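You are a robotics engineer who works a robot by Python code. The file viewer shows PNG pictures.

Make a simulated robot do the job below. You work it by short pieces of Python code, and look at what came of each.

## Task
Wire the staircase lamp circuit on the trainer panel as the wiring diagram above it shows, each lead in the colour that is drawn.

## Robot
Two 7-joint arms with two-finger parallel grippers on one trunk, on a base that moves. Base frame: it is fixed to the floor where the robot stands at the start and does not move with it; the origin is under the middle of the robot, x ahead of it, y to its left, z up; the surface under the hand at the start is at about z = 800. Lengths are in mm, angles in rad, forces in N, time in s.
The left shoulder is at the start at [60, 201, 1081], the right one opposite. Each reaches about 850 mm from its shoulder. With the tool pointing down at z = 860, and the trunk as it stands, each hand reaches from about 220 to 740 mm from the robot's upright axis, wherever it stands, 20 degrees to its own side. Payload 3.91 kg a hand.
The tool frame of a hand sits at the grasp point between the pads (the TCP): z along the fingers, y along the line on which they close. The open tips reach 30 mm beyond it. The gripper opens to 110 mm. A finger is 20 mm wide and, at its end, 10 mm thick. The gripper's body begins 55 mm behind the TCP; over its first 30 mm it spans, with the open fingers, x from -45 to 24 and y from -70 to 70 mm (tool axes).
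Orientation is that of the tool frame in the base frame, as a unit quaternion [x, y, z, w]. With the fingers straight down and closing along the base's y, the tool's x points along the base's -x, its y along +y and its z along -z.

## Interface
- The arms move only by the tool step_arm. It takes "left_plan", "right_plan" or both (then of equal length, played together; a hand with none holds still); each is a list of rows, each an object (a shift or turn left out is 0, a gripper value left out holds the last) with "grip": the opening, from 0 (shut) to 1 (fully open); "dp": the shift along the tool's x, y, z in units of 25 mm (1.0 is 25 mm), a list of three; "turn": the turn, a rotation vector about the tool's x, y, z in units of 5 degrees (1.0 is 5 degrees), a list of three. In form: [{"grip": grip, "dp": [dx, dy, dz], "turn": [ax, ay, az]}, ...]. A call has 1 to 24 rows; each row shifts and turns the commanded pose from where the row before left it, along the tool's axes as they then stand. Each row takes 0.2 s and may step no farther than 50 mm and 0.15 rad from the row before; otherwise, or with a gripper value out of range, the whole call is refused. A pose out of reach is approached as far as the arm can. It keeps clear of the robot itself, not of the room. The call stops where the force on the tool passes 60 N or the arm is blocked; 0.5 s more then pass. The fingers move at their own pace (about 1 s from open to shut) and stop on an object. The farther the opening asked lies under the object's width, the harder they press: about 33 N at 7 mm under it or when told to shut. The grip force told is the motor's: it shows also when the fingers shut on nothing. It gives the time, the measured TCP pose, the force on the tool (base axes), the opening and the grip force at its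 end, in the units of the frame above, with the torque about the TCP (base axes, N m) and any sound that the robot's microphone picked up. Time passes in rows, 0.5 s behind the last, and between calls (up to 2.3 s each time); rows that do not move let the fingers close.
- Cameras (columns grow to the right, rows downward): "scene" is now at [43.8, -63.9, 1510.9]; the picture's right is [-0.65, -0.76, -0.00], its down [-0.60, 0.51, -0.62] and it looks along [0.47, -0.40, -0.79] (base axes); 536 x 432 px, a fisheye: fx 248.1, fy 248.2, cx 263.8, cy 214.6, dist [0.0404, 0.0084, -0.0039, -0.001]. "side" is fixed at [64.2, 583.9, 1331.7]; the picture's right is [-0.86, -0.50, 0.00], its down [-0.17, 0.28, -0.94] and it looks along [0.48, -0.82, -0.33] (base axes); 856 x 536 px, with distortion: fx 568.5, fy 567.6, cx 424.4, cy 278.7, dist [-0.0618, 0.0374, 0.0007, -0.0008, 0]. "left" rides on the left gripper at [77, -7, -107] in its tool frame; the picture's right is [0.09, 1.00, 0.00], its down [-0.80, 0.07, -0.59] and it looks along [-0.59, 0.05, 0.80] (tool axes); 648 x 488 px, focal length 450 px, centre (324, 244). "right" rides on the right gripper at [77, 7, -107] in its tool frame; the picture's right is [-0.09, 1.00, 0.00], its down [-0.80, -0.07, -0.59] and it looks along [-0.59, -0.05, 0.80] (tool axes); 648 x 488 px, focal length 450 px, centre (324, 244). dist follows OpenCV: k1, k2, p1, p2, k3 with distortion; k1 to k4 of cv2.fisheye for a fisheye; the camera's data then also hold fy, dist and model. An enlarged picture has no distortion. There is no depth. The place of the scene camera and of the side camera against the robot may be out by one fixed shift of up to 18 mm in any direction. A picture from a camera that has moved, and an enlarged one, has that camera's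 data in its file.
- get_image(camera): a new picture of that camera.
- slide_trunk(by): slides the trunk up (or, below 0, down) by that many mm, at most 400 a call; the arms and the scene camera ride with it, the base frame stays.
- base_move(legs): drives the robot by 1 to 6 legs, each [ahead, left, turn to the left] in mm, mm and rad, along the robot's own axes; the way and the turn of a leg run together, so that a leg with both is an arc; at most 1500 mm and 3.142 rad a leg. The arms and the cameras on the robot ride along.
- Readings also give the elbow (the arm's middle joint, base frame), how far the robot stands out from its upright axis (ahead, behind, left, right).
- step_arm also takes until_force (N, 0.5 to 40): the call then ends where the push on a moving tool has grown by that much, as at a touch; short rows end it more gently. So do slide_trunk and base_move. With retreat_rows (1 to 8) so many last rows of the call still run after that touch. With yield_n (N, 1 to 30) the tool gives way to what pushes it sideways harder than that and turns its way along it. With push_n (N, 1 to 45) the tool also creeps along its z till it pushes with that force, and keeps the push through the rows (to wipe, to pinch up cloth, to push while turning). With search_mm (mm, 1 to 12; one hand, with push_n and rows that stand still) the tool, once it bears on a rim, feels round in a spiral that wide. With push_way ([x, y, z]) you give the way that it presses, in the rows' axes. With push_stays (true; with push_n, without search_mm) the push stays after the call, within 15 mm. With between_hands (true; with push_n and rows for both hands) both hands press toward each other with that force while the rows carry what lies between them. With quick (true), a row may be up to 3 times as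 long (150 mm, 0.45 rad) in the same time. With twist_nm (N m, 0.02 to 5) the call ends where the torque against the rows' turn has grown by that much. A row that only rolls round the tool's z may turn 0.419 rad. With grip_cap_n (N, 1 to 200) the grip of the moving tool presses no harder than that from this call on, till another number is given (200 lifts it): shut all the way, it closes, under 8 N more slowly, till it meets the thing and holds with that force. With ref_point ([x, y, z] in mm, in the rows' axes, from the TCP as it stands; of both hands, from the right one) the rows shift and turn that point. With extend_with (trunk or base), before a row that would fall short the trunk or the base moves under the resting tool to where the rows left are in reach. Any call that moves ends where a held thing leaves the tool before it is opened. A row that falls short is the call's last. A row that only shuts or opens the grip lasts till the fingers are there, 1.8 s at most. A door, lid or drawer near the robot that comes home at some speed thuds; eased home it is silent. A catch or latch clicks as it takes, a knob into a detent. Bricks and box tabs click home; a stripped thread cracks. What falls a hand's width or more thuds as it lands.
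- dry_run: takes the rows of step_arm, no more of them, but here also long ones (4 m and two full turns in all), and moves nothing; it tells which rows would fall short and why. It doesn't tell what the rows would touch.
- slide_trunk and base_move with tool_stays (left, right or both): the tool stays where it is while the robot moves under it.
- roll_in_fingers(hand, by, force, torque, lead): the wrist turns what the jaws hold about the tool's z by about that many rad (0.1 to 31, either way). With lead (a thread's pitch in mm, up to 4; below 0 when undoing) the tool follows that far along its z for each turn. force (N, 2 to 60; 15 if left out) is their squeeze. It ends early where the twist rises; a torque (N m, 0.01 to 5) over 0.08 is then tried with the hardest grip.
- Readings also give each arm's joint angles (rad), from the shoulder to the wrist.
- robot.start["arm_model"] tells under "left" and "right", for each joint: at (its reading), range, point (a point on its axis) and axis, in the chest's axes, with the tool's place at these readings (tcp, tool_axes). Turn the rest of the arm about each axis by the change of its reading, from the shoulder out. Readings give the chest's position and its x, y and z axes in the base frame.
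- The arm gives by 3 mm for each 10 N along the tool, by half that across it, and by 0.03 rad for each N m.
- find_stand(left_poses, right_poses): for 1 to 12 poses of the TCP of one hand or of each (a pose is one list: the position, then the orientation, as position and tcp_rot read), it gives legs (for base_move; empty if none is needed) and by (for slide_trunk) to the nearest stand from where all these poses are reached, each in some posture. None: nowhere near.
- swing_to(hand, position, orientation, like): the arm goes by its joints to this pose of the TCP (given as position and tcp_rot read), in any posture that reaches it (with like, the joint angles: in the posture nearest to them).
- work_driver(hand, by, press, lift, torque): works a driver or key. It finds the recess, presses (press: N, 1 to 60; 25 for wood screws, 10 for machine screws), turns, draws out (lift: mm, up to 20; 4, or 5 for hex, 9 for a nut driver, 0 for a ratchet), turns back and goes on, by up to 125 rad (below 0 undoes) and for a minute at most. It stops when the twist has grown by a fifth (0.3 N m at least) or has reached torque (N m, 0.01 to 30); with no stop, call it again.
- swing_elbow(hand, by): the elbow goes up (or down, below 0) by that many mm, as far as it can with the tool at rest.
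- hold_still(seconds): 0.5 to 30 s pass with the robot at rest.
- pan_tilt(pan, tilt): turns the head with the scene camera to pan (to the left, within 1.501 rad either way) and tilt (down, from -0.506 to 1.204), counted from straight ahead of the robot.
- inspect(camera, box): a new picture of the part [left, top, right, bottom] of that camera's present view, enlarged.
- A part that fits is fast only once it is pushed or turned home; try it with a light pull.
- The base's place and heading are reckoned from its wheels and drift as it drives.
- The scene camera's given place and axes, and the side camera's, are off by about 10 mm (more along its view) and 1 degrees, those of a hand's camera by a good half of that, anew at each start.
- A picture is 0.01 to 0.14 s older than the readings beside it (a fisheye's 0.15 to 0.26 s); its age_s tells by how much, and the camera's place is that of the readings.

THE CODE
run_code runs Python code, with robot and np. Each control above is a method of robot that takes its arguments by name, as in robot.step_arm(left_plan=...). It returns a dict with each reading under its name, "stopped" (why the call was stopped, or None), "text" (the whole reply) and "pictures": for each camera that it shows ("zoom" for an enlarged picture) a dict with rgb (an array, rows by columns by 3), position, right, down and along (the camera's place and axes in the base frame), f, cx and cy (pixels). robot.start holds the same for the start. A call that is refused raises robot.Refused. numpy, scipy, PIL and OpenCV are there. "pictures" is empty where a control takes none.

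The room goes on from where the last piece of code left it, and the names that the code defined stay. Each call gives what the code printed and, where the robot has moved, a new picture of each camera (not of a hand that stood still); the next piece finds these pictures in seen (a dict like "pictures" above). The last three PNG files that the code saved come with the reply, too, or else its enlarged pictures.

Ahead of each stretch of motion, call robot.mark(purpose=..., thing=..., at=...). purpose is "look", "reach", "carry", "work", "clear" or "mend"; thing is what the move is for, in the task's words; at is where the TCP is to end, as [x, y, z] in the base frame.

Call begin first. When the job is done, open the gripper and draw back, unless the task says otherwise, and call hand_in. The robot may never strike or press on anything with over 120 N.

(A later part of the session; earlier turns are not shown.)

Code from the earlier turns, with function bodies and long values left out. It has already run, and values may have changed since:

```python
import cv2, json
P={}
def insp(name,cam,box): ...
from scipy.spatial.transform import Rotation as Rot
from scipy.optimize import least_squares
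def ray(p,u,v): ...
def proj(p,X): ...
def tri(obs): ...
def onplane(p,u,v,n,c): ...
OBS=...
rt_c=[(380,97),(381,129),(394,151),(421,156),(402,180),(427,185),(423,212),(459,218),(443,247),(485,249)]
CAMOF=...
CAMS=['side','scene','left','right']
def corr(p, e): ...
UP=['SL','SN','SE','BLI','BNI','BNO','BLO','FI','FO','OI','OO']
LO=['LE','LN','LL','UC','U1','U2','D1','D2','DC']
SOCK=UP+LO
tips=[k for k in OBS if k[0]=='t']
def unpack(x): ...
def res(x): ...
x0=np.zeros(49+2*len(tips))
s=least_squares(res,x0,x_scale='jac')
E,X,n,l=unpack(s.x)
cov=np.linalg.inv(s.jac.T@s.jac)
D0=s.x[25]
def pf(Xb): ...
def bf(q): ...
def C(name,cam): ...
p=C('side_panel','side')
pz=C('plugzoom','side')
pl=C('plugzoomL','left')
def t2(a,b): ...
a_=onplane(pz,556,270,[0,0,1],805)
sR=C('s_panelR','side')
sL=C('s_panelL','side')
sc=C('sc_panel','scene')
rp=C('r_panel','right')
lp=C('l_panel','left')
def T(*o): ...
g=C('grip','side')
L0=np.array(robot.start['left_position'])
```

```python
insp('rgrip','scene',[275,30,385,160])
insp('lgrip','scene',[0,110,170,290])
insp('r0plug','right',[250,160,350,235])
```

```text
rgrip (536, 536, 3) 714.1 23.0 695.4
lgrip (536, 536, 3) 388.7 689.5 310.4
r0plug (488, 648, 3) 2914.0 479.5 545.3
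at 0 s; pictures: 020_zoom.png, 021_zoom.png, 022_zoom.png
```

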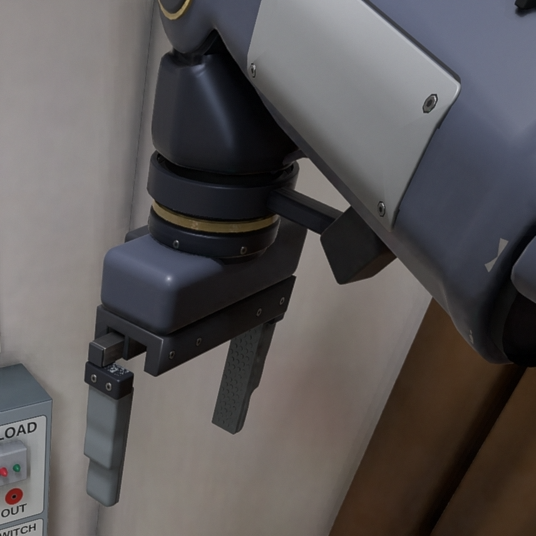

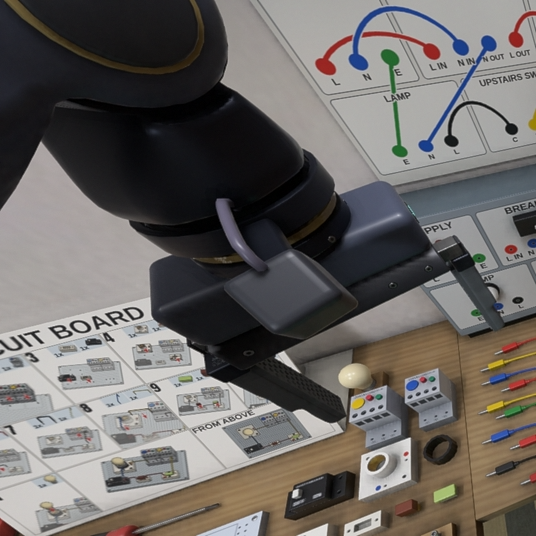

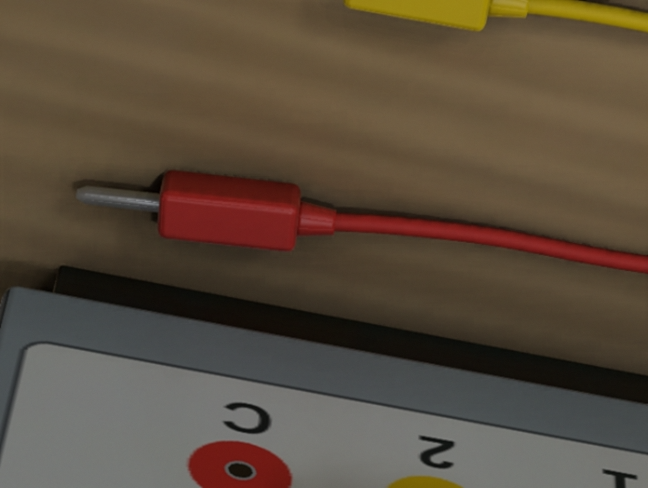

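```python
rz=C('r0plug','right')
for uv in [(76,194),(160,204),(300,218),(335,222),(640,263)]: print(pf(onplane(rz,*uv,[0,0,1],798.5)))
print('plinth',pf(onplane(rz,60,268,[0,0,1],792.5)),pf(onplane(rz,640,374,[0,0,1],792.5)))
AM=robot.start['arm_model']
def fk(h,q,chest,full=False):
    m=AM[h];R=np.eye(3);t=np.zeros(3);pts=[];axs=[]
    for i in range(7):
        p_=R@np.array(m['point'][i])+t;a_=R@np.array(m['axis'][i]);a_=a_/np.linalg.norm(a_)
        Ri=Rot.from_rotvec(a_*(q[i]-m['at'][i])).as_matrix()
        R=Ri@R;t=Ri@(t-p_)+p_;pts.append(p_);axs.append(a_)
    Rc,pc=chest
    pos=Rc@(R@np.array(m['tcp'])+t)+pc
    Rt=Rc@R@np.array(m['tool_axes']).T
    if full: return pos,Rt,[Rc@p_+pc for p_ in pts],[Rc@a_ for a_ in axs]
    return pos,Rt
def chest_of(r): return np.array(r['chest axes']).T,np.array(r['chest position'])
CH=chest_of(robot.start)
def ik(h,pos,R,q0,chest,it=60):
    q=np.array(q0,float);rg=np.array(AM[h]['range'])
    for _ in range(it):
        p_,R_,pts,axs=fk(h,q,chest,True)
        e=np.r_[(pos-p_)/300,Rot.from_matrix(R@R_.T).as_rotvec()]
        if np.linalg.norm(e)<1e-4:break
        J=np.array([np.r_[np.cross(a_,p_-o)/300,a_] for o,a_ in zip(pts,axs)]).T
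        dq=J.T@np.linalg.solve(J@J.T+1e-3*np.eye(6),e)
        q=np.clip(q+dq*min(1,0.3/np.abs(dq).max()),rg[:,0]+.02,rg[:,1]-.02)
    return q,np.linalg.norm(e),pts
TH=np.radians(50)
def Rpf(): return np.stack([n,l,[0,0,1]],1)
def Rplug(yaw,roll=0,pitch=0):
    # plug frame in base: x along pin, y left, z up; yaw counted from the panel's normal (deg)
    return Rpf()@Rot.from_euler('ZYX',[yaw,pitch,roll],degrees=True).as_matrix()
# tool axes in plug frame (camera under the hand)
tz=np.array([np.sin(TH),0,-np.cos(TH)]);tx=np.array([-np.cos(TH),0,-np.sin(TH)]);ty=np.cross(tz,tx)
R_pt=np.stack([tx,ty,tz],1)
corner=np.array([-17,0,-4.5])     # finger's low corner, from the middle of the plug's front face
tcp_in_plug=corner-10*tx-30*tz
print('tcp in plug',tcp_in_plug,'ty',ty)
def tool_for(face,Rp): return face+Rp@tcp_in_plug,Rp@R_pt
Q0={h:robot.start[h+'_joint angles'] for h in('left','right')}
def test(h,name,face,yaw,roll=0):
    pos,R=tool_for(bf(face),Rplug(yaw,roll))
    # walk there
    p0,R0=fk(h,Q0[h],CH);q=Q0[h];dv=Rot.from_matrix(R@R0.T).as_rotvec()
    for t in np.linspace(0,1,15)[1:]:
        q,e,pts=ik(h,p0+(pos-p0)*t,Rot.from_rotvec(dv*t).as_matrix()@R0,q,CH,20)
    print(h,name,q,round(e,3),'elbow',pf(pts[3]).round(),'wrist',pf(pts[5]).round())
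for nm,f,y in [('L0',(-60,126,798),65),('L1',(-90,158,798),80),('L5',(-204,140,798),90),('L9',(-342,117,798),90)]: test('left',nm,f,y)
for nm,f,y in [('R0',(-42,-290,798),-65),('R1',(-81,-300,798),-80),('R5',(-204,-316,798),-90),('R9',(-342,-335,798),-90)]: test('right',nm,f,y)
for k in ['SL','LE','LL','U1','U2','BLO','FO','OO']: test('left',k,pf(X[k]),0)
test('left','OOroll',pf(X['OO']),0,-25)
for k in ['SE','BLI','BNO','UC','FI','D1','DC','OO']: test('right',k,pf(X[k]),0)
```

```text
[ -15.58 -347.9   798.5 ]
[ -17.07 -329.54  798.5 ]
[ -20.24 -298.87  798.5 ]
[ -20.91 -291.15  798.5 ]
[ -25.27 -222.88  798.5 ]
plinth [   7.61 -349.06  792.5 ] [   6.94 -214.42  792.5 ]
tcp in plug [-33.55   0.    22.44] ty [0. 1. 0.]
left L0 [-0.85  1.73 -0.55  0.69 -0.61  1.14  1.94] 0.0 elbow [-394.   35. 1115.] wrist [-141.  -47.  952.]
left L1 [-0.79  1.75 -0.56  0.61 -0.54  1.34  2.04] 0.0 elbow [-384.   50. 1104.] wrist [-123.  -30.  952.]
left L5 [-0.98  1.6  -0.51  1.08 -0.46  1.28  2.32] 0.0 elbow [-422.   11. 1167.] wrist [-204.  -51.  952.]
left L9 [-1.23  1.46 -0.41  1.57 -0.42  1.11  2.59] 0.0 elbow [-489.  -29. 1224.] wrist [-342.  -74.  952.]
right R0 [ 0.29  1.03  0.04  1.57 -1.73  1.11  2.52] 0.0 elbow [-253. -222. 1215.] wrist [-123. -117.  952.]
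right R1 [ 0.31  1.05  0.08  1.54 -1.55  1.25  2.59] 0.0 elbow [-251. -225. 1209.] wrist [-114. -112.  952.]
right R5 [ 0.45  0.96  0.21  1.89 -1.59  1.37  2.93] 0.0 elbow [-268. -270. 1221.] wrist [-204. -125.  952.]
right R9 [ 1.17  1.29  0.85  2.34 -2.05  1.99  2.98] 0.18 elbow [-345. -434. 1066.] wrist [-343. -144.  953.]
left SL [-0.64  0.92 -0.36  1.4  -0.68  0.15  0.71] 0.0 elbow [-450.  198. 1327.] wrist [-191.  168. 1156.]
left LE [-0.8   1.31 -0.7   1.4  -0.64 -0.18  1.03] 0.0 elbow [-407.   97. 1243.] wrist [-191.  145. 1024.]
left LL [-0.95  1.4  -0.71  1.31 -0.69 -0.06  1.24] 0.0 elbow [-425.   46. 1229.] wrist [-191.   63. 1024.]
left U1 [-1.02  1.51 -0.51  0.99 -0.75  0.31  1.32] 0.0 elbow [-433.   12. 1197.] wrist [-191.  -79. 1024.]
left U2 [-1.02  1.57 -0.44  0.84 -0.73  0.43  1.29] 0.0 elbow [-431.    4. 1179.] wrist [-191. -120. 1024.]
left BLO [-0.99  1.28 -0.31  0.93 -0.72  0.56  1.06] 0.0 elbow [-445.   53. 1265.] wrist [-191.  -91. 1156.]
left FO [-1.03  1.6  -0.22  0.31 -0.64  0.9   0.94] 0.0 elbow [-431.    1. 1170.] wrist [-191. -198. 1156.]
left OO [-1.06  2.04 -0.19  0.05 -0.58  1.62  0.57] 1.449 elbow [-449.  -30. 1027.] wrist [-238. -250.  961.]
left OOroll [-1.03  1.92 -0.15  0.05 -0.42  0.97  1.02] 0.212 elbow [-436.  -21. 1111.] wrist [-209. -235. 1122.]
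right SE [-0.17  0.78  0.26  1.58 -1.69  0.85  1.75] 0.0 elbow [-322. -145. 1319.] wrist [-191.   86. 1156.]
right BLI [-0.08  0.68  0.23  1.71 -1.75  0.76  1.77] 0.0 elbow [-336. -181. 1334.] wrist [-191.   30. 1156.]
right BNO [ 0.05  0.54  0.17  1.83 -1.84  0.61  1.79] 0.0 elbow [-362. -224. 1351.] wrist [-191.  -51. 1156.]
right UC [ 0.12  0.86  0.14  1.83 -2.34  0.72  2.27] 0.0 elbow [-285. -195. 1277.] wrist [-191.  -39. 1024.]
right FI [ 0.18  0.4   0.01  1.91 -2.01  0.34  1.83] 0.0 elbow [-399. -258. 1366.] wrist [-191. -157. 1156.]
right D1 [-0.16  0.87 -0.84  1.91 -0.49 -0.56  0.59] 0.0 elbow [-305. -131. 1299.] wrist [-191. -223. 1024.]
right DC [ 0.75  0.64  0.12  1.83 -0.17 -0.34 -0.36] 0.0 elbow [-352. -341. 1288.] wrist [-191. -304. 1024.]
right OO [ 0.7   0.32  0.14  1.81 -0.03 -0.01 -0.42] 0.0 elbow [-429. -316. 1358.] wrist [-191. -315. 1156.]
at 0 s; pictures: none, as the robot has not moved
```

```python
def chest_at(xp,lp,hd,z=1080.6):
    b_=bf([xp,lp,z]);a_=s.x[24]+np.radians(hd)
    return Rot.from_euler('z',a_).as_matrix(),b_
print(pf(CH[1]))
pS=C('side_right','side');pF=C('sc_floor','scene');pR=C('sc_right','scene')
# door frame edge: intersect the two vertical planes
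def vplane(p,uv):
    o,d=ray(p,*uv);o=pf(o);d=Rpf().T@d;return o[:2],d[:2]/np.linalg.norm(d[:2])
for uv in [(232,3),(178,122),(160,170)]: 
    o,d=vplane(pF,uv);print('frame edge',[ (o+d*(L-o[1])/d[1]).round() for L in(-440,-460,-480)])
for uv in [(712,330),(775,90),(800,5)]: 
    o,d=vplane(pS,uv);print('side',[ (o+d*(L-o[1])/d[1]).round() for L in(-440,-460,-480)])
p=C('sc_leads','scene')
for z in (800,850,900): print('chest front',z,[pf(onplane(p,*uv,[0,0,1],z))[:2].round() for uv in[(200,535),(300,455),(393,413)]], pf(onplane(pF,310,452,[0,0,1],z))[:2].round())
poses={'left':[((-60,126,798),65,0),((-90,158,798),80,0),((-204,140,798),90,0),((-342,117,798),90,0)]+[(pf(X[k]),0,0) for k in['SL','LE','U2','FO']]+[(pf(X['OO']),0,-20)],
'right':[((-42,-290,798),-65,0),((-81,-300,798),-80,0),((-204,-316,798),-90,0),((-342,-335,798),-90,0)]+[(pf(X[k]),0,0) for k in['SE','BNO','UC','D1','DC','OI']]}
for st in [(-660,-20,-10),(-660,-30,0)]:
    ch=chest_at(*st);print(st)
    for h in poses:
        sg=1 if h=='left' else -1
        for f,y,ro in poses[h]:
            pos,R=tool_for(bf(f),Rplug(y,ro))
            out=[]
            for q0 in ([-.4*sg,1,0,1.5,-1.2*sg,1,1.6*sg],[-.4*sg,1,0,1.5,1.2*sg,-1,-.3*sg],[-.4*sg,1,0,1.5,1.2*sg,1,-1.6*sg],[-.4*sg,1,0,1.5,-1.2*sg,-1,.3*sg]):
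                q,e,pts=ik(h,pos,R,q0,ch,100)
                if e<1e-3: out.append((q,pf(pts[3]).round()))
            print(h,np.round(f),*[f'{q} {el}' for q,el in out[:2]],len(out))
```

```text
[-676.16   -0.03 1080.6 ]
frame edge [array([-314., -440.]), array([-299., -460.]), array([-284., -480.])]
frame edge [array([-312., -440.]), array([-297., -460.]), array([-282., -480.])]
frame edge [array([-321., -440.]), array([-306., -460.]), array([-291., -480.])]
side [array([-578., -440.]), array([-574., -460.]), array([-569., -480.])]
side [array([-582., -440.]), array([-578., -460.]), array([-574., -480.])]
side [array([-586., -440.]), array([-582., -460.]), array([-578., -480.])]
chest front 800 [array([-496.,   76.]), array([-467.,  -42.]), array([-469., -153.])] [-763. -294.]
chest front 850 [array([-503.,   66.]), array([-477.,  -43.]), array([-479., -147.])] [-752. -277.]
chest front 900 [array([-511.,   57.]), array([-487.,  -44.]), array([-488., -140.])] [-740. -261.]
(-660, -20, -10)
left [-60 126 798] [-0.36  1.27 -0.26  1.41 -1.21  1.07  2.48] [-282.   46. 1215.] [-0.21  1.25 -0.03  1.41  1.74 -1.22 -0.61] [-262.   90. 1205.] 4
left [-90 158 798] [-0.31  1.27 -0.27  1.37 -1.05  1.18  2.53] [-275.   59. 1210.] [-0.15  1.24 -0.02  1.37  1.88 -1.33 -0.54] [-257.  105. 1200.] 4
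left [-204  140  798] [-0.42  1.21 -0.23  1.64 -0.91  1.19  2.82] [-297.   38. 1237.] [-0.21  1.2   0.04  1.64  2.01 -1.38 -0.21] [-268.   96. 1220.] 3
left [-342  117  798] [-0.82  1.25 -0.34  1.99 -0.63  0.96  2.98] [-383.  -50. 1261.] [-0.36  1.21  0.15  1.99  2.09 -1.31  0.19] [-286.   55. 1231.] 4
left [  -0.  167. 1002.] [-0.03  0.45 -0.16  1.88 -2.05  0.26  1.89] [-406.  242. 1369.] [-0.19  0.46 -0.35  1.88  0.97 -0.19 -1.08] [-407.  220. 1374.] 4
left [ -0. 145. 870.] [ 0.13  0.78 -0.03  1.89 -2.7   0.53  2.51] [-314.  238. 1295.] [ 0.02  0.79 -0.18  1.89  0.35 -0.5  -0.46] [-315.  211. 1302.] 4
left [   0. -120.  870.] [-0.53  1.14 -0.17  1.49 -1.81  0.6   2.17] [-323.   26. 1266.] [-0.43  1.14 -0.03  1.49  1.27 -0.7  -1.01] [-306.   50. 1259.] 4
left [   0. -198. 1002.] [-0.58  1.04  0.05  1.23 -1.4   0.85  1.61] [-343.   36. 1296.] [-0.52  1.05  0.17  1.23  1.66 -0.91 -1.52] [-330.   48. 1289.] 4
left [  -0. -315. 1002.] [-0.63  1.22  0.1   0.96 -1.37  0.72  1.81] [-339.  -10. 1255.] [-0.56  1.23  0.27  0.96  1.62 -0.8  -1.32] [-322.    3. 1244.] 4
right [ -42 -290  798] [-0.77  1.62 -0.96  1.17  2.84 -0.65 -1.35] [-358.  -47. 1144.] [-0.24  1.37  0.07  1.17  1.57 -1.17 -0.87] [-311. -233. 1172.] 4
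right [ -81 -300  798] [-0.73  1.61 -0.9   1.12  2.84 -0.88 -1.2 ] [-352.  -58. 1147.] [-0.19  1.4   0.19  1.12  1.63 -1.39 -0.77] [-308. -246. 1157.] 4
right [-204 -316  798] [-0.89  1.52 -0.87  1.56  2.84 -0.77 -0.99] [-385.  -29. 1188.] [-0.04  1.27  0.34  1.56  1.58 -1.55 -0.39] [-322. -305. 1178.] 4
right [-342 -335  798] [-1.1   1.51 -0.86  2.07  2.84 -0.43 -0.83] [-437.   17. 1202.] [ 0.18  1.24  0.49  2.07  1.45 -1.69 -0.  ] [-343. -371. 1167.] 4
right [  -0.   86. 1002.] [-1.12  1.26 -0.68  1.12  2.84 -0.43 -2.21] [-458.  -19. 1278.] [-1.32  1.61 -1.42  1.12  1.11  0.62  0.11] [-501.   66. 1180.] 4
right [  -0.  -51. 1002.] [-0.96  1.02 -0.64  1.46  2.56 -0.18 -2.17] [-446.  -98. 1329.] [-1.13  1.17 -0.97  1.46  0.84  0.22 -0.23] [-467.  -35. 1301.] 4
right [ -0. -39. 870.] [-1.01  1.39 -0.8   1.45  2.84  0.08 -2.15] [-420.  -18. 1234.] [-0.86  1.28 -0.55  1.45  1.05 -0.18 -0.58] [-396.  -69. 1257.] 4
right [  -0. -223.  870.] [-0.55  1.1  -0.61  1.62  2.8   0.3  -2.64] [-366. -178. 1278.] [-0.37  1.02 -0.35  1.62  0.12 -0.28 -0.15] [-365. -236. 1282.] 4
right [  -0. -304.  870.] [-0.31  1.01 -0.52  1.59  2.55  0.32 -2.61] [-364. -255. 1279.] [-0.15  0.96 -0.28  1.59 -0.25 -0.25  0.02] [-372. -302. 1278.] 4
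right [  -0. -275. 1002.] [-0.2   0.69 -0.12  1.59  1.76 -0.13 -2.  ] [-439. -312. 1342.] [-0.37  0.71 -0.36  1.59 -0.3   0.03  0.16] [-436. -276. 1349.] 4
(-660, -30, 0)
left [-60 126 798] [-0.46  1.37 -0.2   1.26 -1.21  1.12  2.38] [-304.   59. 1196.] [-0.33  1.35  0.02  1.26  1.74 -1.25 -0.72] [-289.   98. 1186.] 4
left [-90 158 798] [-0.42  1.37 -0.21  1.21 -1.06  1.24  2.44] [-298.   70. 1191.] [-0.28  1.36  0.03  1.21  1.87 -1.37 -0.64] [-284.  111. 1180.] 4
left [-204  140  798] [-0.52  1.29 -0.18  1.51 -0.94  1.26  2.74] [-319.   52. 1224.] [-0.33  1.29  0.09  1.51  1.99 -1.43 -0.3 ] [-294.  106. 1207.] 4
left [-342  117  798] [-0.84  1.27 -0.23  1.9  -0.74  1.05  2.98] [-385.  -19. 1256.] [-0.45  1.27  0.19  1.9   2.06 -1.37  0.1 ] [-311.   75. 1225.] 4
left [  -0.  167. 1002.] [-0.14  0.58 -0.09  1.75 -1.84  0.25  1.65] [-418.  245. 1355.] [-0.38  0.61 -0.41  1.75  1.14 -0.11 -1.21] [-420.  200. 1365.] 4
left [ -0. 145. 870.] [-0.    0.89  0.02  1.76 -2.59  0.48  2.36] [-338.  245. 1280.] [-0.12  0.9  -0.14  1.76  0.45 -0.43 -0.58] [-339.  215. 1289.] 4
left [   0. -120.  870.] [-0.61  1.24 -0.09  1.35 -1.75  0.6   2.02] [-339.   39. 1248.] [-0.54  1.23  0.03  1.35  1.33 -0.67 -1.15] [-327.   57. 1242.] 4
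left [   0. -198. 1002.] [-0.67  1.16  0.13  1.08 -1.38  0.86  1.5 ] [-359.   37. 1274.] [-0.62  1.17  0.24  1.08  1.67 -0.91 -1.64] [-348.   48. 1267.] 4
left [  -0. -315. 1002.] [-0.74  1.35  0.2   0.78 -1.33  0.74  1.65] [-357.  -11. 1226.] [-0.68  1.37  0.35  0.78  1.66 -0.8  -1.48] [-344.   -0. 1217.] 4
right [ -42 -290  798] [-0.69  1.57 -1.01  1.35  2.84 -0.56 -1.3 ] [-341.  -28. 1156.] [-0.09  1.25  0.06  1.35  1.54 -1.18 -0.75] [-282. -240. 1191.] 4
right [ -81 -300  798] [-0.66  1.54 -0.95  1.3   2.84 -0.8  -1.15] [-333.  -41. 1162.] [-0.03  1.28  0.18  1.3   1.62 -1.39 -0.65] [-277. -256. 1176.] 4
right [-204 -316  798] [-0.79  1.47 -0.91  1.7   2.84 -0.69 -0.94] [-366.  -17. 1196.] [ 0.13  1.19  0.35  1.7   1.58 -1.55 -0.28] [-290. -313. 1186.] 4
right [-342 -335  798] [-1.    1.5  -0.88  2.18  2.84 -0.36 -0.76] [-418.   27. 1201.] [ 0.36  1.2   0.51  2.18  1.44 -1.72  0.12] [-306. -377. 1157.] 4
right [  -0.   86. 1002.] [-1.08  1.19 -0.78  1.27  2.83 -0.39 -2.14] [-453.  -13. 1293.] [-1.27  1.58 -1.45  1.27  1.14  0.59  0.07] [-501.   74. 1189.] 4
right [  -0.  -51. 1002.] [-0.96  0.97 -0.8   1.6   2.62 -0.12 -2.16] [-441.  -82. 1339.] [-1.07  1.1  -1.03  1.6   0.93  0.17 -0.32] [-458.  -34. 1316.] 4
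right [ -0. -39. 870.] [-0.97  1.36 -0.91  1.59  2.84  0.15 -2.08] [-413.    2. 1239.] [-0.7   1.15 -0.46  1.59  0.98 -0.32 -0.56] [-364.  -91. 1278.] 4
right [  -0. -223.  870.] [-0.47  1.03 -0.7   1.76  2.84  0.4  -2.65] [-343. -166. 1290.] [-0.23  0.91 -0.35  1.76  0.14 -0.37 -0.18] [-341. -244. 1297.] 4
right [  -0. -304.  870.] [-0.18  0.9  -0.54  1.74  2.67  0.39 -2.75] [-340. -259. 1294.] [-0.01  0.84 -0.3   1.74 -0.21 -0.34 -0.02] [-349. -306. 1293.] 4
right [  -0. -275. 1002.] [ 0.02  0.54 -0.02  1.74  1.32 -0.19 -1.6 ] [-427. -333. 1352.] [-0.3   0.59 -0.47  1.74 -0.22 -0.03  0.08] [-423. -274. 1365.] 4
at 0 s; pictures: none, as the robot has not moved
```

```python
ST=robot.start
LOG=[]
def show(r,hs=('left','right')):
    global ST
    ST=r
    print('t',r.get('clock'),'stopped',r['stopped'])
    for h in hs:
        if h+'_position' not in r: continue
        print(h,'tcp',pf(r[h+'_position']).round(1),'F',(Rpf().T@np.array(r[h+'_wrist_force'])).round(1),'w',r[h+'_gripper_width'],'gf',r[h+'_gripper_force'],'elbow',pf(r[h+'_elbow']).round(),'q',np.array(r[h+'_joint angles']))
def cur(h): return np.array(ST[h+'_position'],float),Rot.from_quat(ST[h+'_tcp_rot']).as_matrix()
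robot.mark(purpose='reach',thing='red lead nearest the panel',at=list(map(float,bf([-110,20,900]))))
r=robot.base_move(legs=[[20,0,-0.49]],tool_stays='right')
print(r['text']);show(r)
```

```text
clock: 4.4
left_position: [281.5, -167.5, 1256.5]
left_tcp_rot: [0.239, 0.971, 0.0, -0.001]
left_wrist_force: [0.0, -0.1, 0.1]
left_wrist_torque: [0.0, -0.03, -0.04]
left_gripper_width: 109.9
left_gripper_force: 0.1
left_joint angles: [-1.004, 0.335, -0.082, 1.36, -0.183, 1.728, 0.918]
left_elbow: [228.1, 136.4, 1411.7]
right_position: [301.3, -416.1, 1248.5]
right_tcp_rot: [-0.002, 1.0, -0.001, 0.0]
right_wrist_force: [0.1, 0.6, -0.3]
right_wrist_torque: [0.01, -0.01, 0.0]
right_gripper_width: 110.1
right_gripper_force: 0.0
right_joint angles: [0.098, 0.26, 0.475, 1.22, -0.459, 1.796, -0.195]
right_elbow: [-1.2, -355.1, 1387.4]
trunk travel left (down, up): [-525.0, 65.0]
robot x, y, heading: [18.0, -2.4, -0.48]
stands out: [487.0, 287.0, 297.0, 397.0]
chest position: [20.1, -5.2, 1080.7]
chest axes: [[0.8865, -0.4627, -0.0012], [0.4627, 0.8865, 0.0006], [0.0007, -0.0011, 1.0]]
head pan, tilt: [-0.714, 0.904]
t 4.4 stopped None
left tcp [-359.   -75.3 1256.5] F [ 0.  -0.1  0.1] w 109.9 gf 0.1 elbow [-501.  199. 1412.] q [-1.    0.34 -0.08  1.36 -0.18  1.73  0.92]
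right tcp [-265.5 -306.5 1248.5] F [-0.1  0.6 -0.3] w 110.1 gf 0.0 elbow [-572. -339. 1387.] q [ 0.1   0.26  0.47  1.22 -0.46  1.8  -0.2 ]
at 4 s; pictures: scene, right, left, side
```

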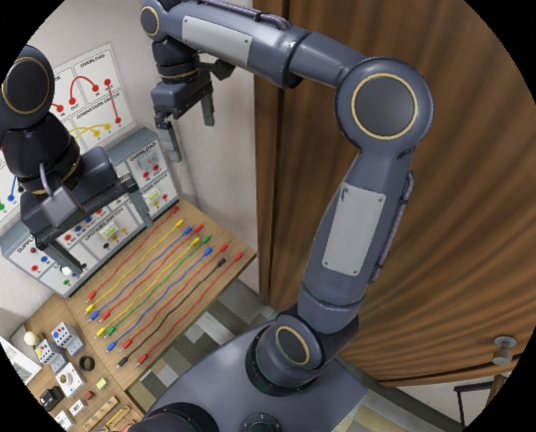

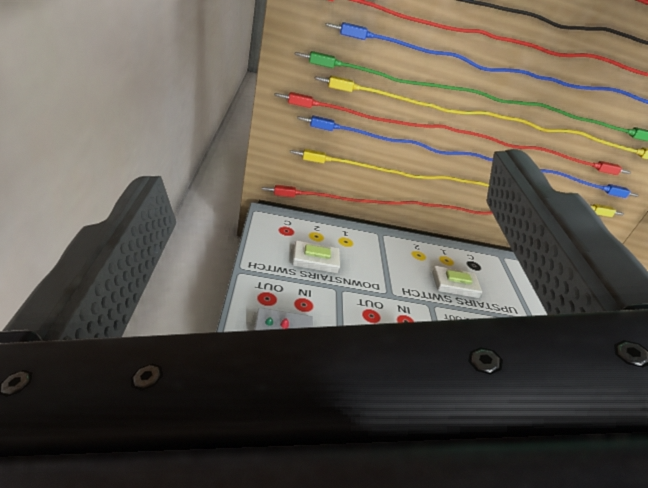

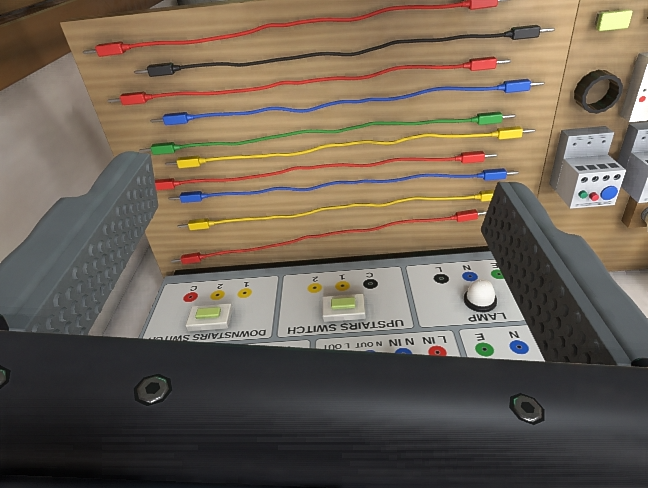

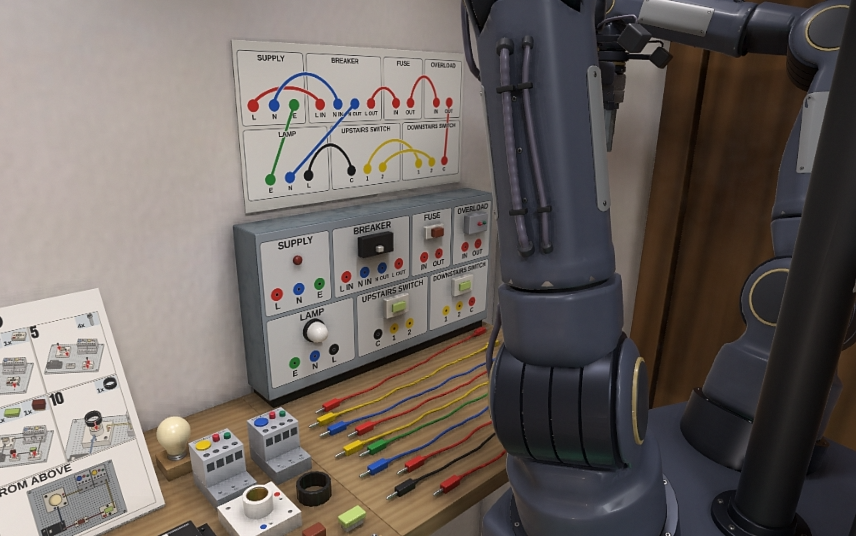

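```python
def undist(p,uv):
    uv=np.array(uv,float).reshape(-1,1,2);K=np.array([[p['f'],0,p['cx']],[0,p.get('fy',p['f']),p['cy']],[0,0,1]])
    if p.get('model')=='fisheye': xy=cv2.fisheye.undistortPoints(uv,K,np.array(p['dist']))
    elif 'dist' in p: xy=cv2.undistortPoints(uv,K,np.array(p['dist']))
    else: return uv.reshape(-1,2)
    return xy.reshape(-1,2)*p['f']+[p['cx'],p['cy']]
sc1=corr(seen['scene'],E['scene']);sd1=corr(seen['side'],E['side'])
print(seen['side']['position'],seen['scene']['position'])
for uv in [(262,303),(272,312),(395,385),(440,383),(490,377)]: print('door foot',pf(onplane(sc1,*undist(sc1,uv)[0],[0,0,1],0)))
def vx(a,b):
    (o1,d1),(o2,d2)=a,b;t=np.linalg.solve(np.stack([d1,-d2],1),o2-o1);return o1+d1*t[0]
print('frame front edge',vx(vplane(sc1,undist(sc1,(256,170))[0]),vplane(sd1,undist(sd1,(650,170))[0])))
print('frame rear edge',vx(vplane(sc1,undist(sc1,(276,170))[0]),vplane(sd1,undist(sd1,(686,170))[0])))
VIEWS=[]   # (hand, picture, tcp pos, tcp R)
def keep(h,p=None,tag=''):
    p=p or robot.get_image(camera=h)['pictures'][h]
    pos,R=cur(h);VIEWS.append(dict(h=h,p=p,pos=pos,R=R,tag=tag,q=ST[h+'_joint angles']))
    Rc=np.stack([p['right'],p['down'],p['along']],1)
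    print(h,'cam in tool',R.T@(p['position']-pos),(R.T@Rc).round(4).tolist())
    return p
keep('left',seen['left'],'start');keep('right',seen['right'],'start')
robot.mark(purpose='look',thing='leads and trainer panel',at=list(map(float,ST['left_position'])))
r=robot.pan_tilt(pan=0.03,tilt=0.95);show(r)
```

```text
[  64.2  583.9 1331.7] [  28.9  -81.2 1510.9]
door foot [-333.69 -435.78    0.  ]
door foot [-417.44 -428.62    0.  ]
door foot [-1300.99  -480.46     0.  ]
door foot [-1593.37  -639.16     0.  ]
door foot [-2002.24  -861.07     0.  ]
frame front edge [-300.03 -452.67]
frame rear edge [-372.01 -441.63]
left cam in tool [  77.18   -7.42 -108.05] [[0.0908, -0.8006, -0.5923], [0.9958, 0.0729, 0.0541], [-0.0001, -0.5948, 0.8038]]
right cam in tool [  77.17    6.59 -107.31] [[-0.0873, -0.8009, -0.5924], [0.9962, -0.0686, -0.0539], [0.0025, -0.5948, 0.8039]]
t 5.9 stopped None
left tcp [-358.6  -75.2 1256.4] F [ 0.2 -0.5  0.7] w 109.9 gf 0.0 elbow [-501.  199. 1412.] q [-1.    0.34 -0.08  1.36 -0.18  1.73  0.92]
right tcp [-265.1 -306.4 1248.2] F [-0.5  0.   0.2] w 110.1 gf 0.0 elbow [-572. -339. 1387.] q [ 0.1   0.26  0.47  1.22 -0.46  1.8  -0.2 ]
at 6 s; pictures: scene, side
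```

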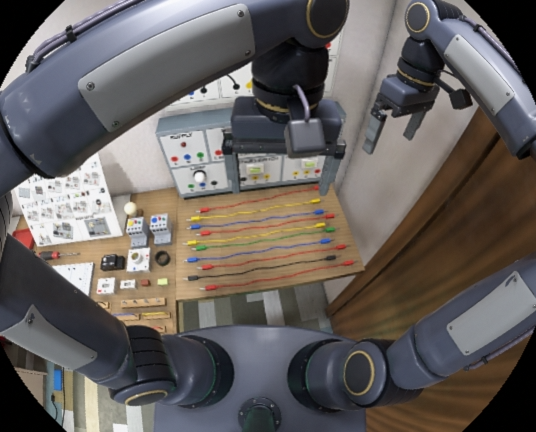

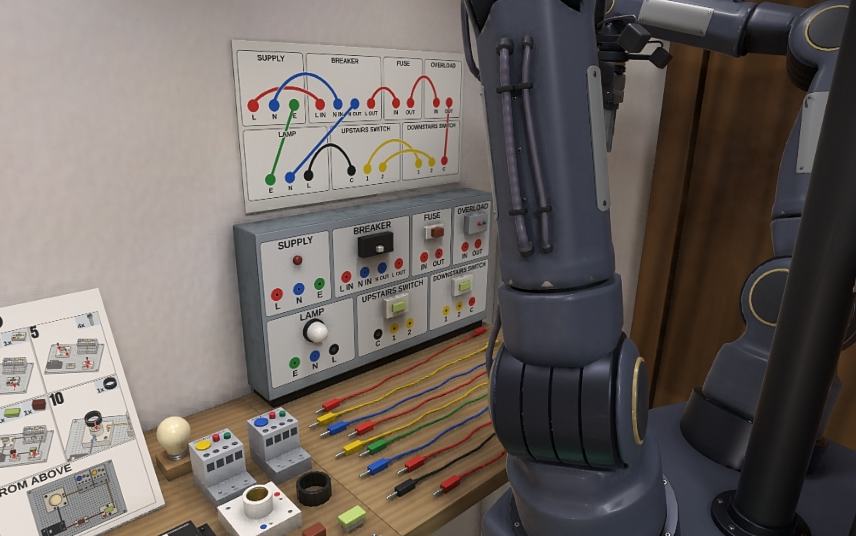

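```python
from scipy import ndimage as ndi
SL_={k:pf(X[k])[1:] for k in SOCK}   # layout: l, z
COL={'SL':'red','SN':'blue','SE':'green','BLI':'red','BNI':'blue','BNO':'blue','BLO':'red','FI':'red','FO':'red','OI':'red','OO':'red','LE':'green','LN':'blue','LL':'black','UC':'black','U1':'yellow','U2':'yellow','D1':'yellow','D2':'yellow','DC':'red'}
LEADC=['red','yellow','blue','red','yellow','green','blue','red','black','red']
def bfN(Q): 
    Q=np.asarray(Q,float);return (Q+[D0,0,0])@Rpf().T
def pfN(B): return np.asarray(B,float)@Rpf()-[D0,0,0]
def score(rgb,c):
    f=rgb.astype(np.float32);r_,g_,b_=f[...,0],f[...,1],f[...,2];t=r_+g_+b_+25
    if c=='red': return np.clip(((r_-np.maximum(g_,b_))/t-0.13)/0.16,0,1)
    if c=='blue': return np.clip(((b_-r_)/t-0.05)/0.2,0,1)
    if c=='green': return np.clip(((g_-r_)/t-0.02)/0.16,0,1)
    if c=='yellow': return np.clip(((np.minimum(r_,g_)-b_)/t-0.16)/0.14,0,1)
    if c=='black': return np.clip((1-(t-25)/3/ (0.75*np.percentile((t-25)/3,85)))/0.5,0,1)*(np.abs(r_-b_)/t<0.12)
def ortho(p,origin,e1,e2,w,h,res):
    a_=(np.arange(int(w/res))-int(w/res)/2+.5)*res;b_=(np.arange(int(h/res))-int(h/res)/2+.5)*res
    A,B=np.meshgrid(a_,b_);W=origin+A[...,None]*e1+B[...,None]*e2
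    uv=proj(p,W).astype(np.float32)
    img=cv2.remap(p['rgb'],uv[...,0]-PO,uv[...,1]-PO,cv2.INTER_LINEAR)
    return img,A,B
PO=0.5  # pixel centres
def find_socket(p,k,rng=10):
    c=bf([0,*SL_[k]])
    if (c-p['position'])@p['along']<30: return None
    uv=proj(p,c);H,W=p['rgb'].shape[:2]
    if not(5<uv[0]<W-5 and 5<uv[1]<H-5): return None
    e1,e2=-l,np.array([0,0,-1.]);res=.25
    img,A,B=ortho(p,c,e1,e2,2*(rng+14),2*(rng+14),res)
    sc_=score(img,COL[k]).astype(np.float32)
    g=(np.arange(112)-55.5)*res;rr=np.hypot(*np.meshgrid(g,g))
    t=(np.clip((11-rr)/.6+.5,0,1)).astype(np.float32);m=((rr>5)&(rr<13.5)).astype(np.float32)
    cc=cv2.matchTemplate(sc_,t,cv2.TM_CCOEFF_NORMED,mask=m);cc=np.nan_to_num(cc,nan=0,posinf=0,neginf=0)
    j,i=np.unravel_index(cc.argmax(),cc.shape)
    if i in(0,cc.shape[1]-1) or j in(0,cc.shape[0]-1): return None
    sub=lambda a,b,c_:0.5*(a-c_)/(a-2*b+c_-1e-9)
    da=(i+sub(*cc[j,i-1:i+2])-(cc.shape[1]-1)/2)*res;db=(j+sub(*cc[j-1:j+2,i])-(cc.shape[0]-1)/2)*res
    return proj(p,c+e1*da+e2*db),float(cc[j,i]),np.array([-da,-db])
def sockets_in(p,th=0.85,v=True,rng=10):
    o={}
    for k in SOCK:
        f=find_socket(p,k,rng)
        if f and f[1]>th:
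            o[k]=f[0]
            if v: print(k,f[2].round(1),round(f[1],2),end='; ')
    if v: print()
    return o
insp('sc2_panel','scene',[150,105,340,205]);insp('l2_panel','left',[130,240,560,370]);insp('r2_panel','right',[220,190,560,340])
for nm,c in [('s_panelL','side'),('s_panelR','side'),('sc2_panel','scene'),('l2_panel','left'),('r2_panel','right')]:
    print(nm);sockets_in(C(nm,c),0.7)
insp('l2_R','left',[70,30,330,275]);insp('l2_L','left',[380,0,620,235])
```

```text
sc2_panel (536, 536, 3) 625.6 325.8 436.8
l2_panel (488, 648, 3) 677.7 292.4 152.1
r2_panel (488, 648, 3) 857.1 198.2 204.0
s_panelL
SL [-0.1 -0. ] 0.93; SN [-0.1 -0. ] 0.96; SE [ 0.1 -0. ] 0.96; BLI [ 0.1 -0. ] 0.93; BNI [-0.1 -0. ] 0.94; BNO [-0.1 -0. ] 0.92; BLO [0. 0.] 0.93; FI [0.1 0. ] 0.93; FO [-0.1  0. ] 0.93; LE [-0.4 -0.1] 0.96; LN [ 0.1 -0.1] 0.95; LL [ 0.  -0.1] 0.95; UC [ 0.1 -0. ] 0.95; U1 [0.2 0.1] 0.88; U2 [0.1 0.1] 0.86; D1 [0.2 0.1] 0.85; 
s_panelR
SE [ 0.  -0.1] 0.96; BLI [ 0.  -0.1] 0.93; BNI [-0.1 -0.1] 0.93; BNO [-0.2 -0.1] 0.93; BLO [-0.1 -0.1] 0.93; FI [ 0.  -0.1] 0.93; FO [-0.1 -0.1] 0.93; OI [ 0.  -0.1] 0.94; OO [ 0.1 -0.1] 0.94; UC [ 0.  -0.1] 0.95; U1 [ 0.1 -0. ] 0.88; U2 [ 0.  -0.1] 0.87; D1 [0.1 0. ] 0.86; D2 [0.1 0.1] 0.85; DC [0.2 0. ] 0.92; 
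sc2_panel
SL [ 2.6 -1.2] 0.84; SN [ 2.5 -0.9] 0.94; SE [ 2.5 -0.6] 0.93; BLI [ 2.1 -0.1] 0.86; LE [ 2.1 -1.8] 0.9; LN [ 2.3 -1.5] 0.85; LL [ 2.3 -1. ] 0.92; UC [2.2 0.2] 0.76; DC [3.1 2.7] 0.79; 
l2_panel
SN [5.3 2.5] 0.94; SE [5.3 2.8] 0.94; LE [4.8 2.2] 0.73; LN [5.6 2.6] 0.9; LL [5.5 3. ] 0.94; UC [5.4 3.8] 0.93; U1 [5.6 4.1] 0.78; U2 [5.6 4.4] 0.77; D1 [6.4 5.1] 0.76; D2 [6.6 5.4] 0.76; DC [7.4 5.9] 0.85; 
r2_panel
FO [1.6 2.6] 0.86; OI [2.1 2.8] 0.87; OO [2.4 2.9] 0.88; UC [1.8 1.9] 0.9; U1 [2.  1.7] 0.75; U2 [1.9 1.8] 0.74; D1 [2.1 2.4] 0.75; D2 [2.1 2.7] 0.75; DC [2.2 3.1] 0.83; 
l2_R (488, 648, 3) 895.7 571.0 426.3
l2_L (488, 648, 3) 933.8 -24.8 506.7
at 6 s; pictures: 029_zoom.png, 030_zoom.png, 031_zoom.png
```

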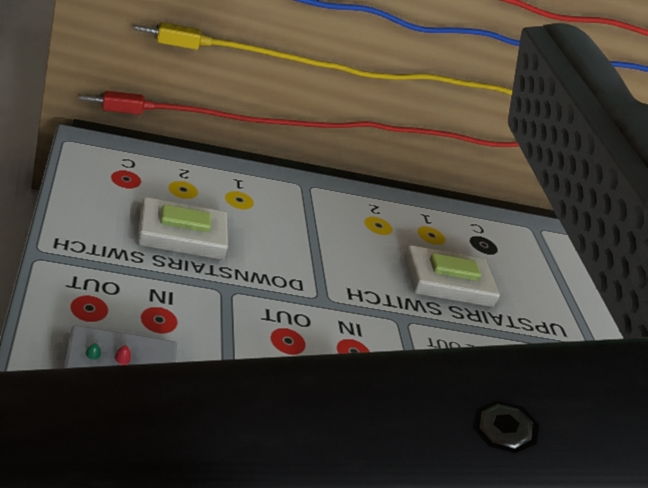

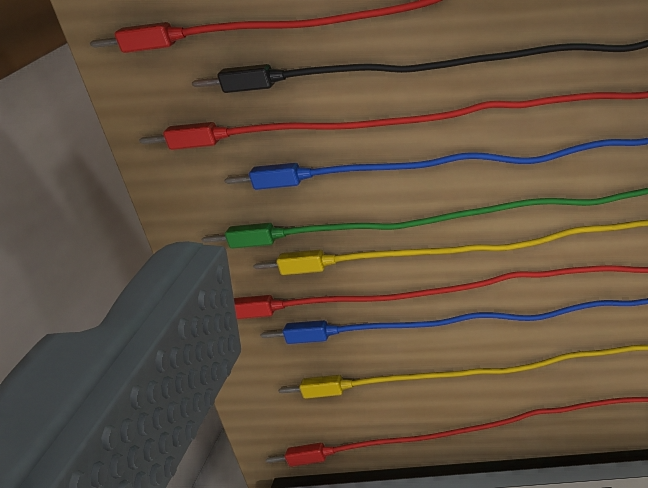

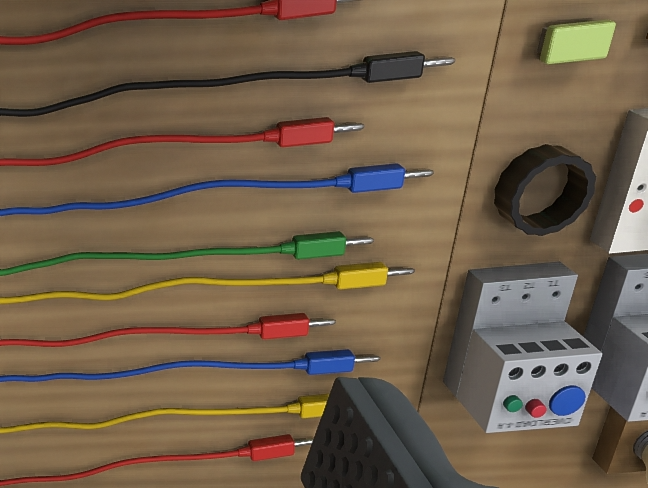

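```python
BAV=[]
def addview(p,cam,obs,ep=1,sig=0.5,tag=''): BAV.append(dict(p={k:v for k,v in p.items() if k!='rgb'},cam=cam,obs=obs,ep=ep,sig=sig,tag=tag))
for nm,cam in CAMOF.items():
    o={k:np.array(t[1:],float) for k,ob in OBS.items() for t in ob if t[0]==nm}
    o.update(sockets_in(C(nm,cam),0.84,False) if nm not in('side_diag',) else {})
    if o: addview(P[nm],cam,o,0,0.6,nm)
for nm,cam in [('sc2_panel','scene'),('l2_panel','left'),('r2_panel','right')]:
    addview(P[nm],cam,sockets_in(C(nm,cam),0.745,False),1,0.6,nm)
addview(P['l2_R'],'left',{'tr9':(90,44),'tr8':(193,83.5),'tr7':(140,140),'tr6':(225,181),'tr5':(202,240),'tr4':(254,265.5),'tr2':(262,334.5),'tr1':(278.5,390),'tr0':(267,459)},1,0.6)
addview(P['l2_L'],'left',{'tl8':(455,61),'tl7':(364,126),'tl6':(433,173),'tl5':(373,240),'tl4':(414.5,271),'tl3':(336,322),'tl2':(380,358)},1,0.6)
for v in BAV:
    if v['tag']=='sc_leads':
        for i in (7,8,9): v['obs']['tr%d'%i]=rt_c[i]
TIP={k:pf(X[k])[:2] for k in tips};TIP.update(tr7=np.array([-274,-350.]),tr8=np.array([-304,-305.]),tr9=np.array([-341,-355.]))
W=dict(T=[np.r_[s.x[24],D0,0,0],np.r_[s.x[24],D0,0,0]],E={c:E[c].copy() for c in CAMS},zu=1001.88,zt=798.3)
ZL=869.74;L0_=0;Z0_=0
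def Rpf(): return np.stack([n,l,[0,0,1]],1)
def pf(B): return np.asarray(B,float)@Rpf()-[D0,L0_,Z0_]
def bf(Q): return (np.asarray(Q,float)+[D0,L0_,Z0_])@Rpf().T
bfN,pfN=bf,pf
TOUCH=[]
def BA(verbose=True):
    global n,l,D0,L0_,Z0_,E,ZT
    tk=list(TIP);nv=len(BAV);lu=SL_['U1'][0]
    x0=np.r_[W['T'][0],W['T'][1],np.concatenate([W['E'][c] for c in CAMS]),W['zu'],W['zt'],[SL_[k][0] for k in SOCK],np.concatenate([TIP[k] for k in tk]),np.zeros(6*nv)]
    o_=54+2*len(tk)
    def res(x,split=False):
        Ts=[x[0:4],x[4:8]];Ec={c:x[8+6*i:14+6*i] for i,c in enumerate(CAMS)};zu,zt=x[32:34]
        pts={k:np.array([0,x[34+i],zu if k in UP else ZL]) for i,k in enumerate(SOCK)}
        pts.update({k:np.array([x[54+2*i],x[55+2*i],zt]) for i,k in enumerate(tk)})
        r=[];per=[]
        for j,v in enumerate(BAV):
            T_=Ts[v['ep']];c_,s_=np.cos(T_[0]),np.sin(T_[0]);Rz=np.array([[c_,-s_,0],[s_,c_,0],[0,0,1]])
            dv=x[o_+6*j:o_+6*j+6]
            q=corr(v['p'],Ec[v['cam']]+dv)
            ks=list(v['obs']);B=(np.array([pts[k] for k in ks])+T_[1:])@Rz.T
            e=(proj(q,B)-np.array([v['obs'][k] for k in ks]));per.append(np.abs(e).max())
            r.append((e/np.array([v['sig']*(1 if k in SOCK else 2) for k in ks])[:,None]).ravel())
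            sg={'side':(.05,5e-5),'scene':(1,2e-3)}.get(v['cam'],(.5,1.5e-3))
            r.append(np.r_[dv[:3]/sg[0],dv[3:]/sg[1]])
        for c in CAMS:
            sg=(8,0.012) if c in('side','scene') else (3.5,0.006)
            r.append(np.r_[Ec[c][:3]/sg[0],Ec[c][3:]/sg[1]])
        r.append((Ts[0]-Ts[1])/[0.008,5,5,.5]);r.append([(pts['U1'][1]-lu)/.01])
        for kind,val,sg in TOUCH:
            if kind=='ztip': r.append([(zt+Ts[1][3]-val)/sg])
            if kind=='sock':
                k,B=val;T_=Ts[1];c_,s_=np.cos(T_[0]),np.sin(T_[0]);Rz=np.array([[c_,-s_,0],[s_,c_,0],[0,0,1]])
                r.append((Rz.T@B-T_[1:]-pts[k])/sg)
        return per if split else np.concatenate(r)
    so=least_squares(res,x0,x_scale='jac',loss='soft_l1',f_scale=2,max_nfev=25);x=so.x
    W['T']=[x[0:4],x[4:8]];W['E']=E={c:x[8+6*i:14+6*i] for i,c in enumerate(CAMS)};W['zu'],W['zt']=x[32:34];ZT=W['zt']
    for i,k in enumerate(SOCK): SL_[k]=np.array([x[34+i],W['zu'] if k in UP else ZL])
    for i,k in enumerate(tk): TIP[k]=x[54+2*i:56+2*i]
    y_,D0,L0_,Z0_=x[4:8];n=np.array([np.cos(y_),np.sin(y_),0]);l=np.array([-np.sin(y_),np.cos(y_),0])
    if verbose:
        sd=np.sqrt(np.diag(np.linalg.inv(so.jac.T@so.jac)))
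        print('rms',np.sqrt(np.mean(so.fun**2)).round(2),'yaw',np.degrees(y_).round(2),'T',x[5:8],'sd',np.degrees(sd[4]).round(2),sd[5:8],'zu,zt',x[32:34],'max px',np.round(res(x,True),1))
        for c in CAMS: print(c,E[c][:3],np.degrees(E[c][3:]))
BA()
print({k:v.round(1).tolist() for k,v in SL_.items()});print({k:v.round(1).tolist() for k,v in TIP.items()})
```

```text
rms 0.36 yaw -16.94 T [678.85  -3.73   3.42] sd 0.24 [4.74 2.64 4.86] zu,zt [1001.26  798.81] max px [0.1 0.8 0.2 0.2 1.5 1.4 0.3 0.6 0.7 0.6 0.2 0.2 0.2 0.6 0.7]
side [1.   0.26 4.42] [ 0.2   0.41 -0.71]
scene [ 2.22 -7.76 16.55] [-0.78  0.53  0.08]
left [ 3.02 -0.08  3.41] [0.   0.09 0.09]
right [-1.24  1.   -4.66] [-0.25 -0.09 -0.39]
{'SL': [166.8, 1001.3], 'SN': [126.4, 1001.3], 'SE': [86.0, 1001.3], 'BLI': [30.2, 1001.3], 'BNI': [-10.3, 1001.3], 'BNO': [-50.6, 1001.3], 'BLO': [-91.2, 1001.3], 'FI': [-157.0, 1001.3], 'FO': [-197.4, 1001.3], 'OI': [-274.4, 1001.3], 'OO': [-314.9, 1001.3], 'LE': [143.5, 869.7], 'LN': [102.9, 869.7], 'LL': [62.5, 869.7], 'UC': [-38.7, 869.7], 'U1': [-79.2, 869.7], 'U2': [-119.7, 869.7], 'D1': [-222.9, 869.7], 'D2': [-263.4, 869.7], 'DC': [-303.9, 869.7]}
{'tl0': [-58.9, 143.2], 'tl1': [-88.8, 174.6], 'tl2': [-120.9, 175.8], 'tl3': [-150.6, 142.6], 'tl4': [-181.1, 187.3], 'tl5': [-203.3, 158.1], 'tl6': [-241.6, 187.4], 'tl7': [-272.5, 142.8], 'tl8': [-302.7, 187.2], 'tl9': [-339.7, 135.7], 'tr0': [-17.5, -345.2], 'tr1': [-81.7, -316.6], 'tr2': [-129.5, -315.3], 'tr3': [-151.9, -348.4], 'tr4': [-182.6, -304.0], 'tr5': [-204.9, -333.0], 'tr6': [-243.3, -304.2], 'tr7': [-274.0, -348.7], 'tr8': [-304.2, -304.2], 'tr9': [-331.7, -356.5]}
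at 6 s; pictures: none, as the robot has not moved
```

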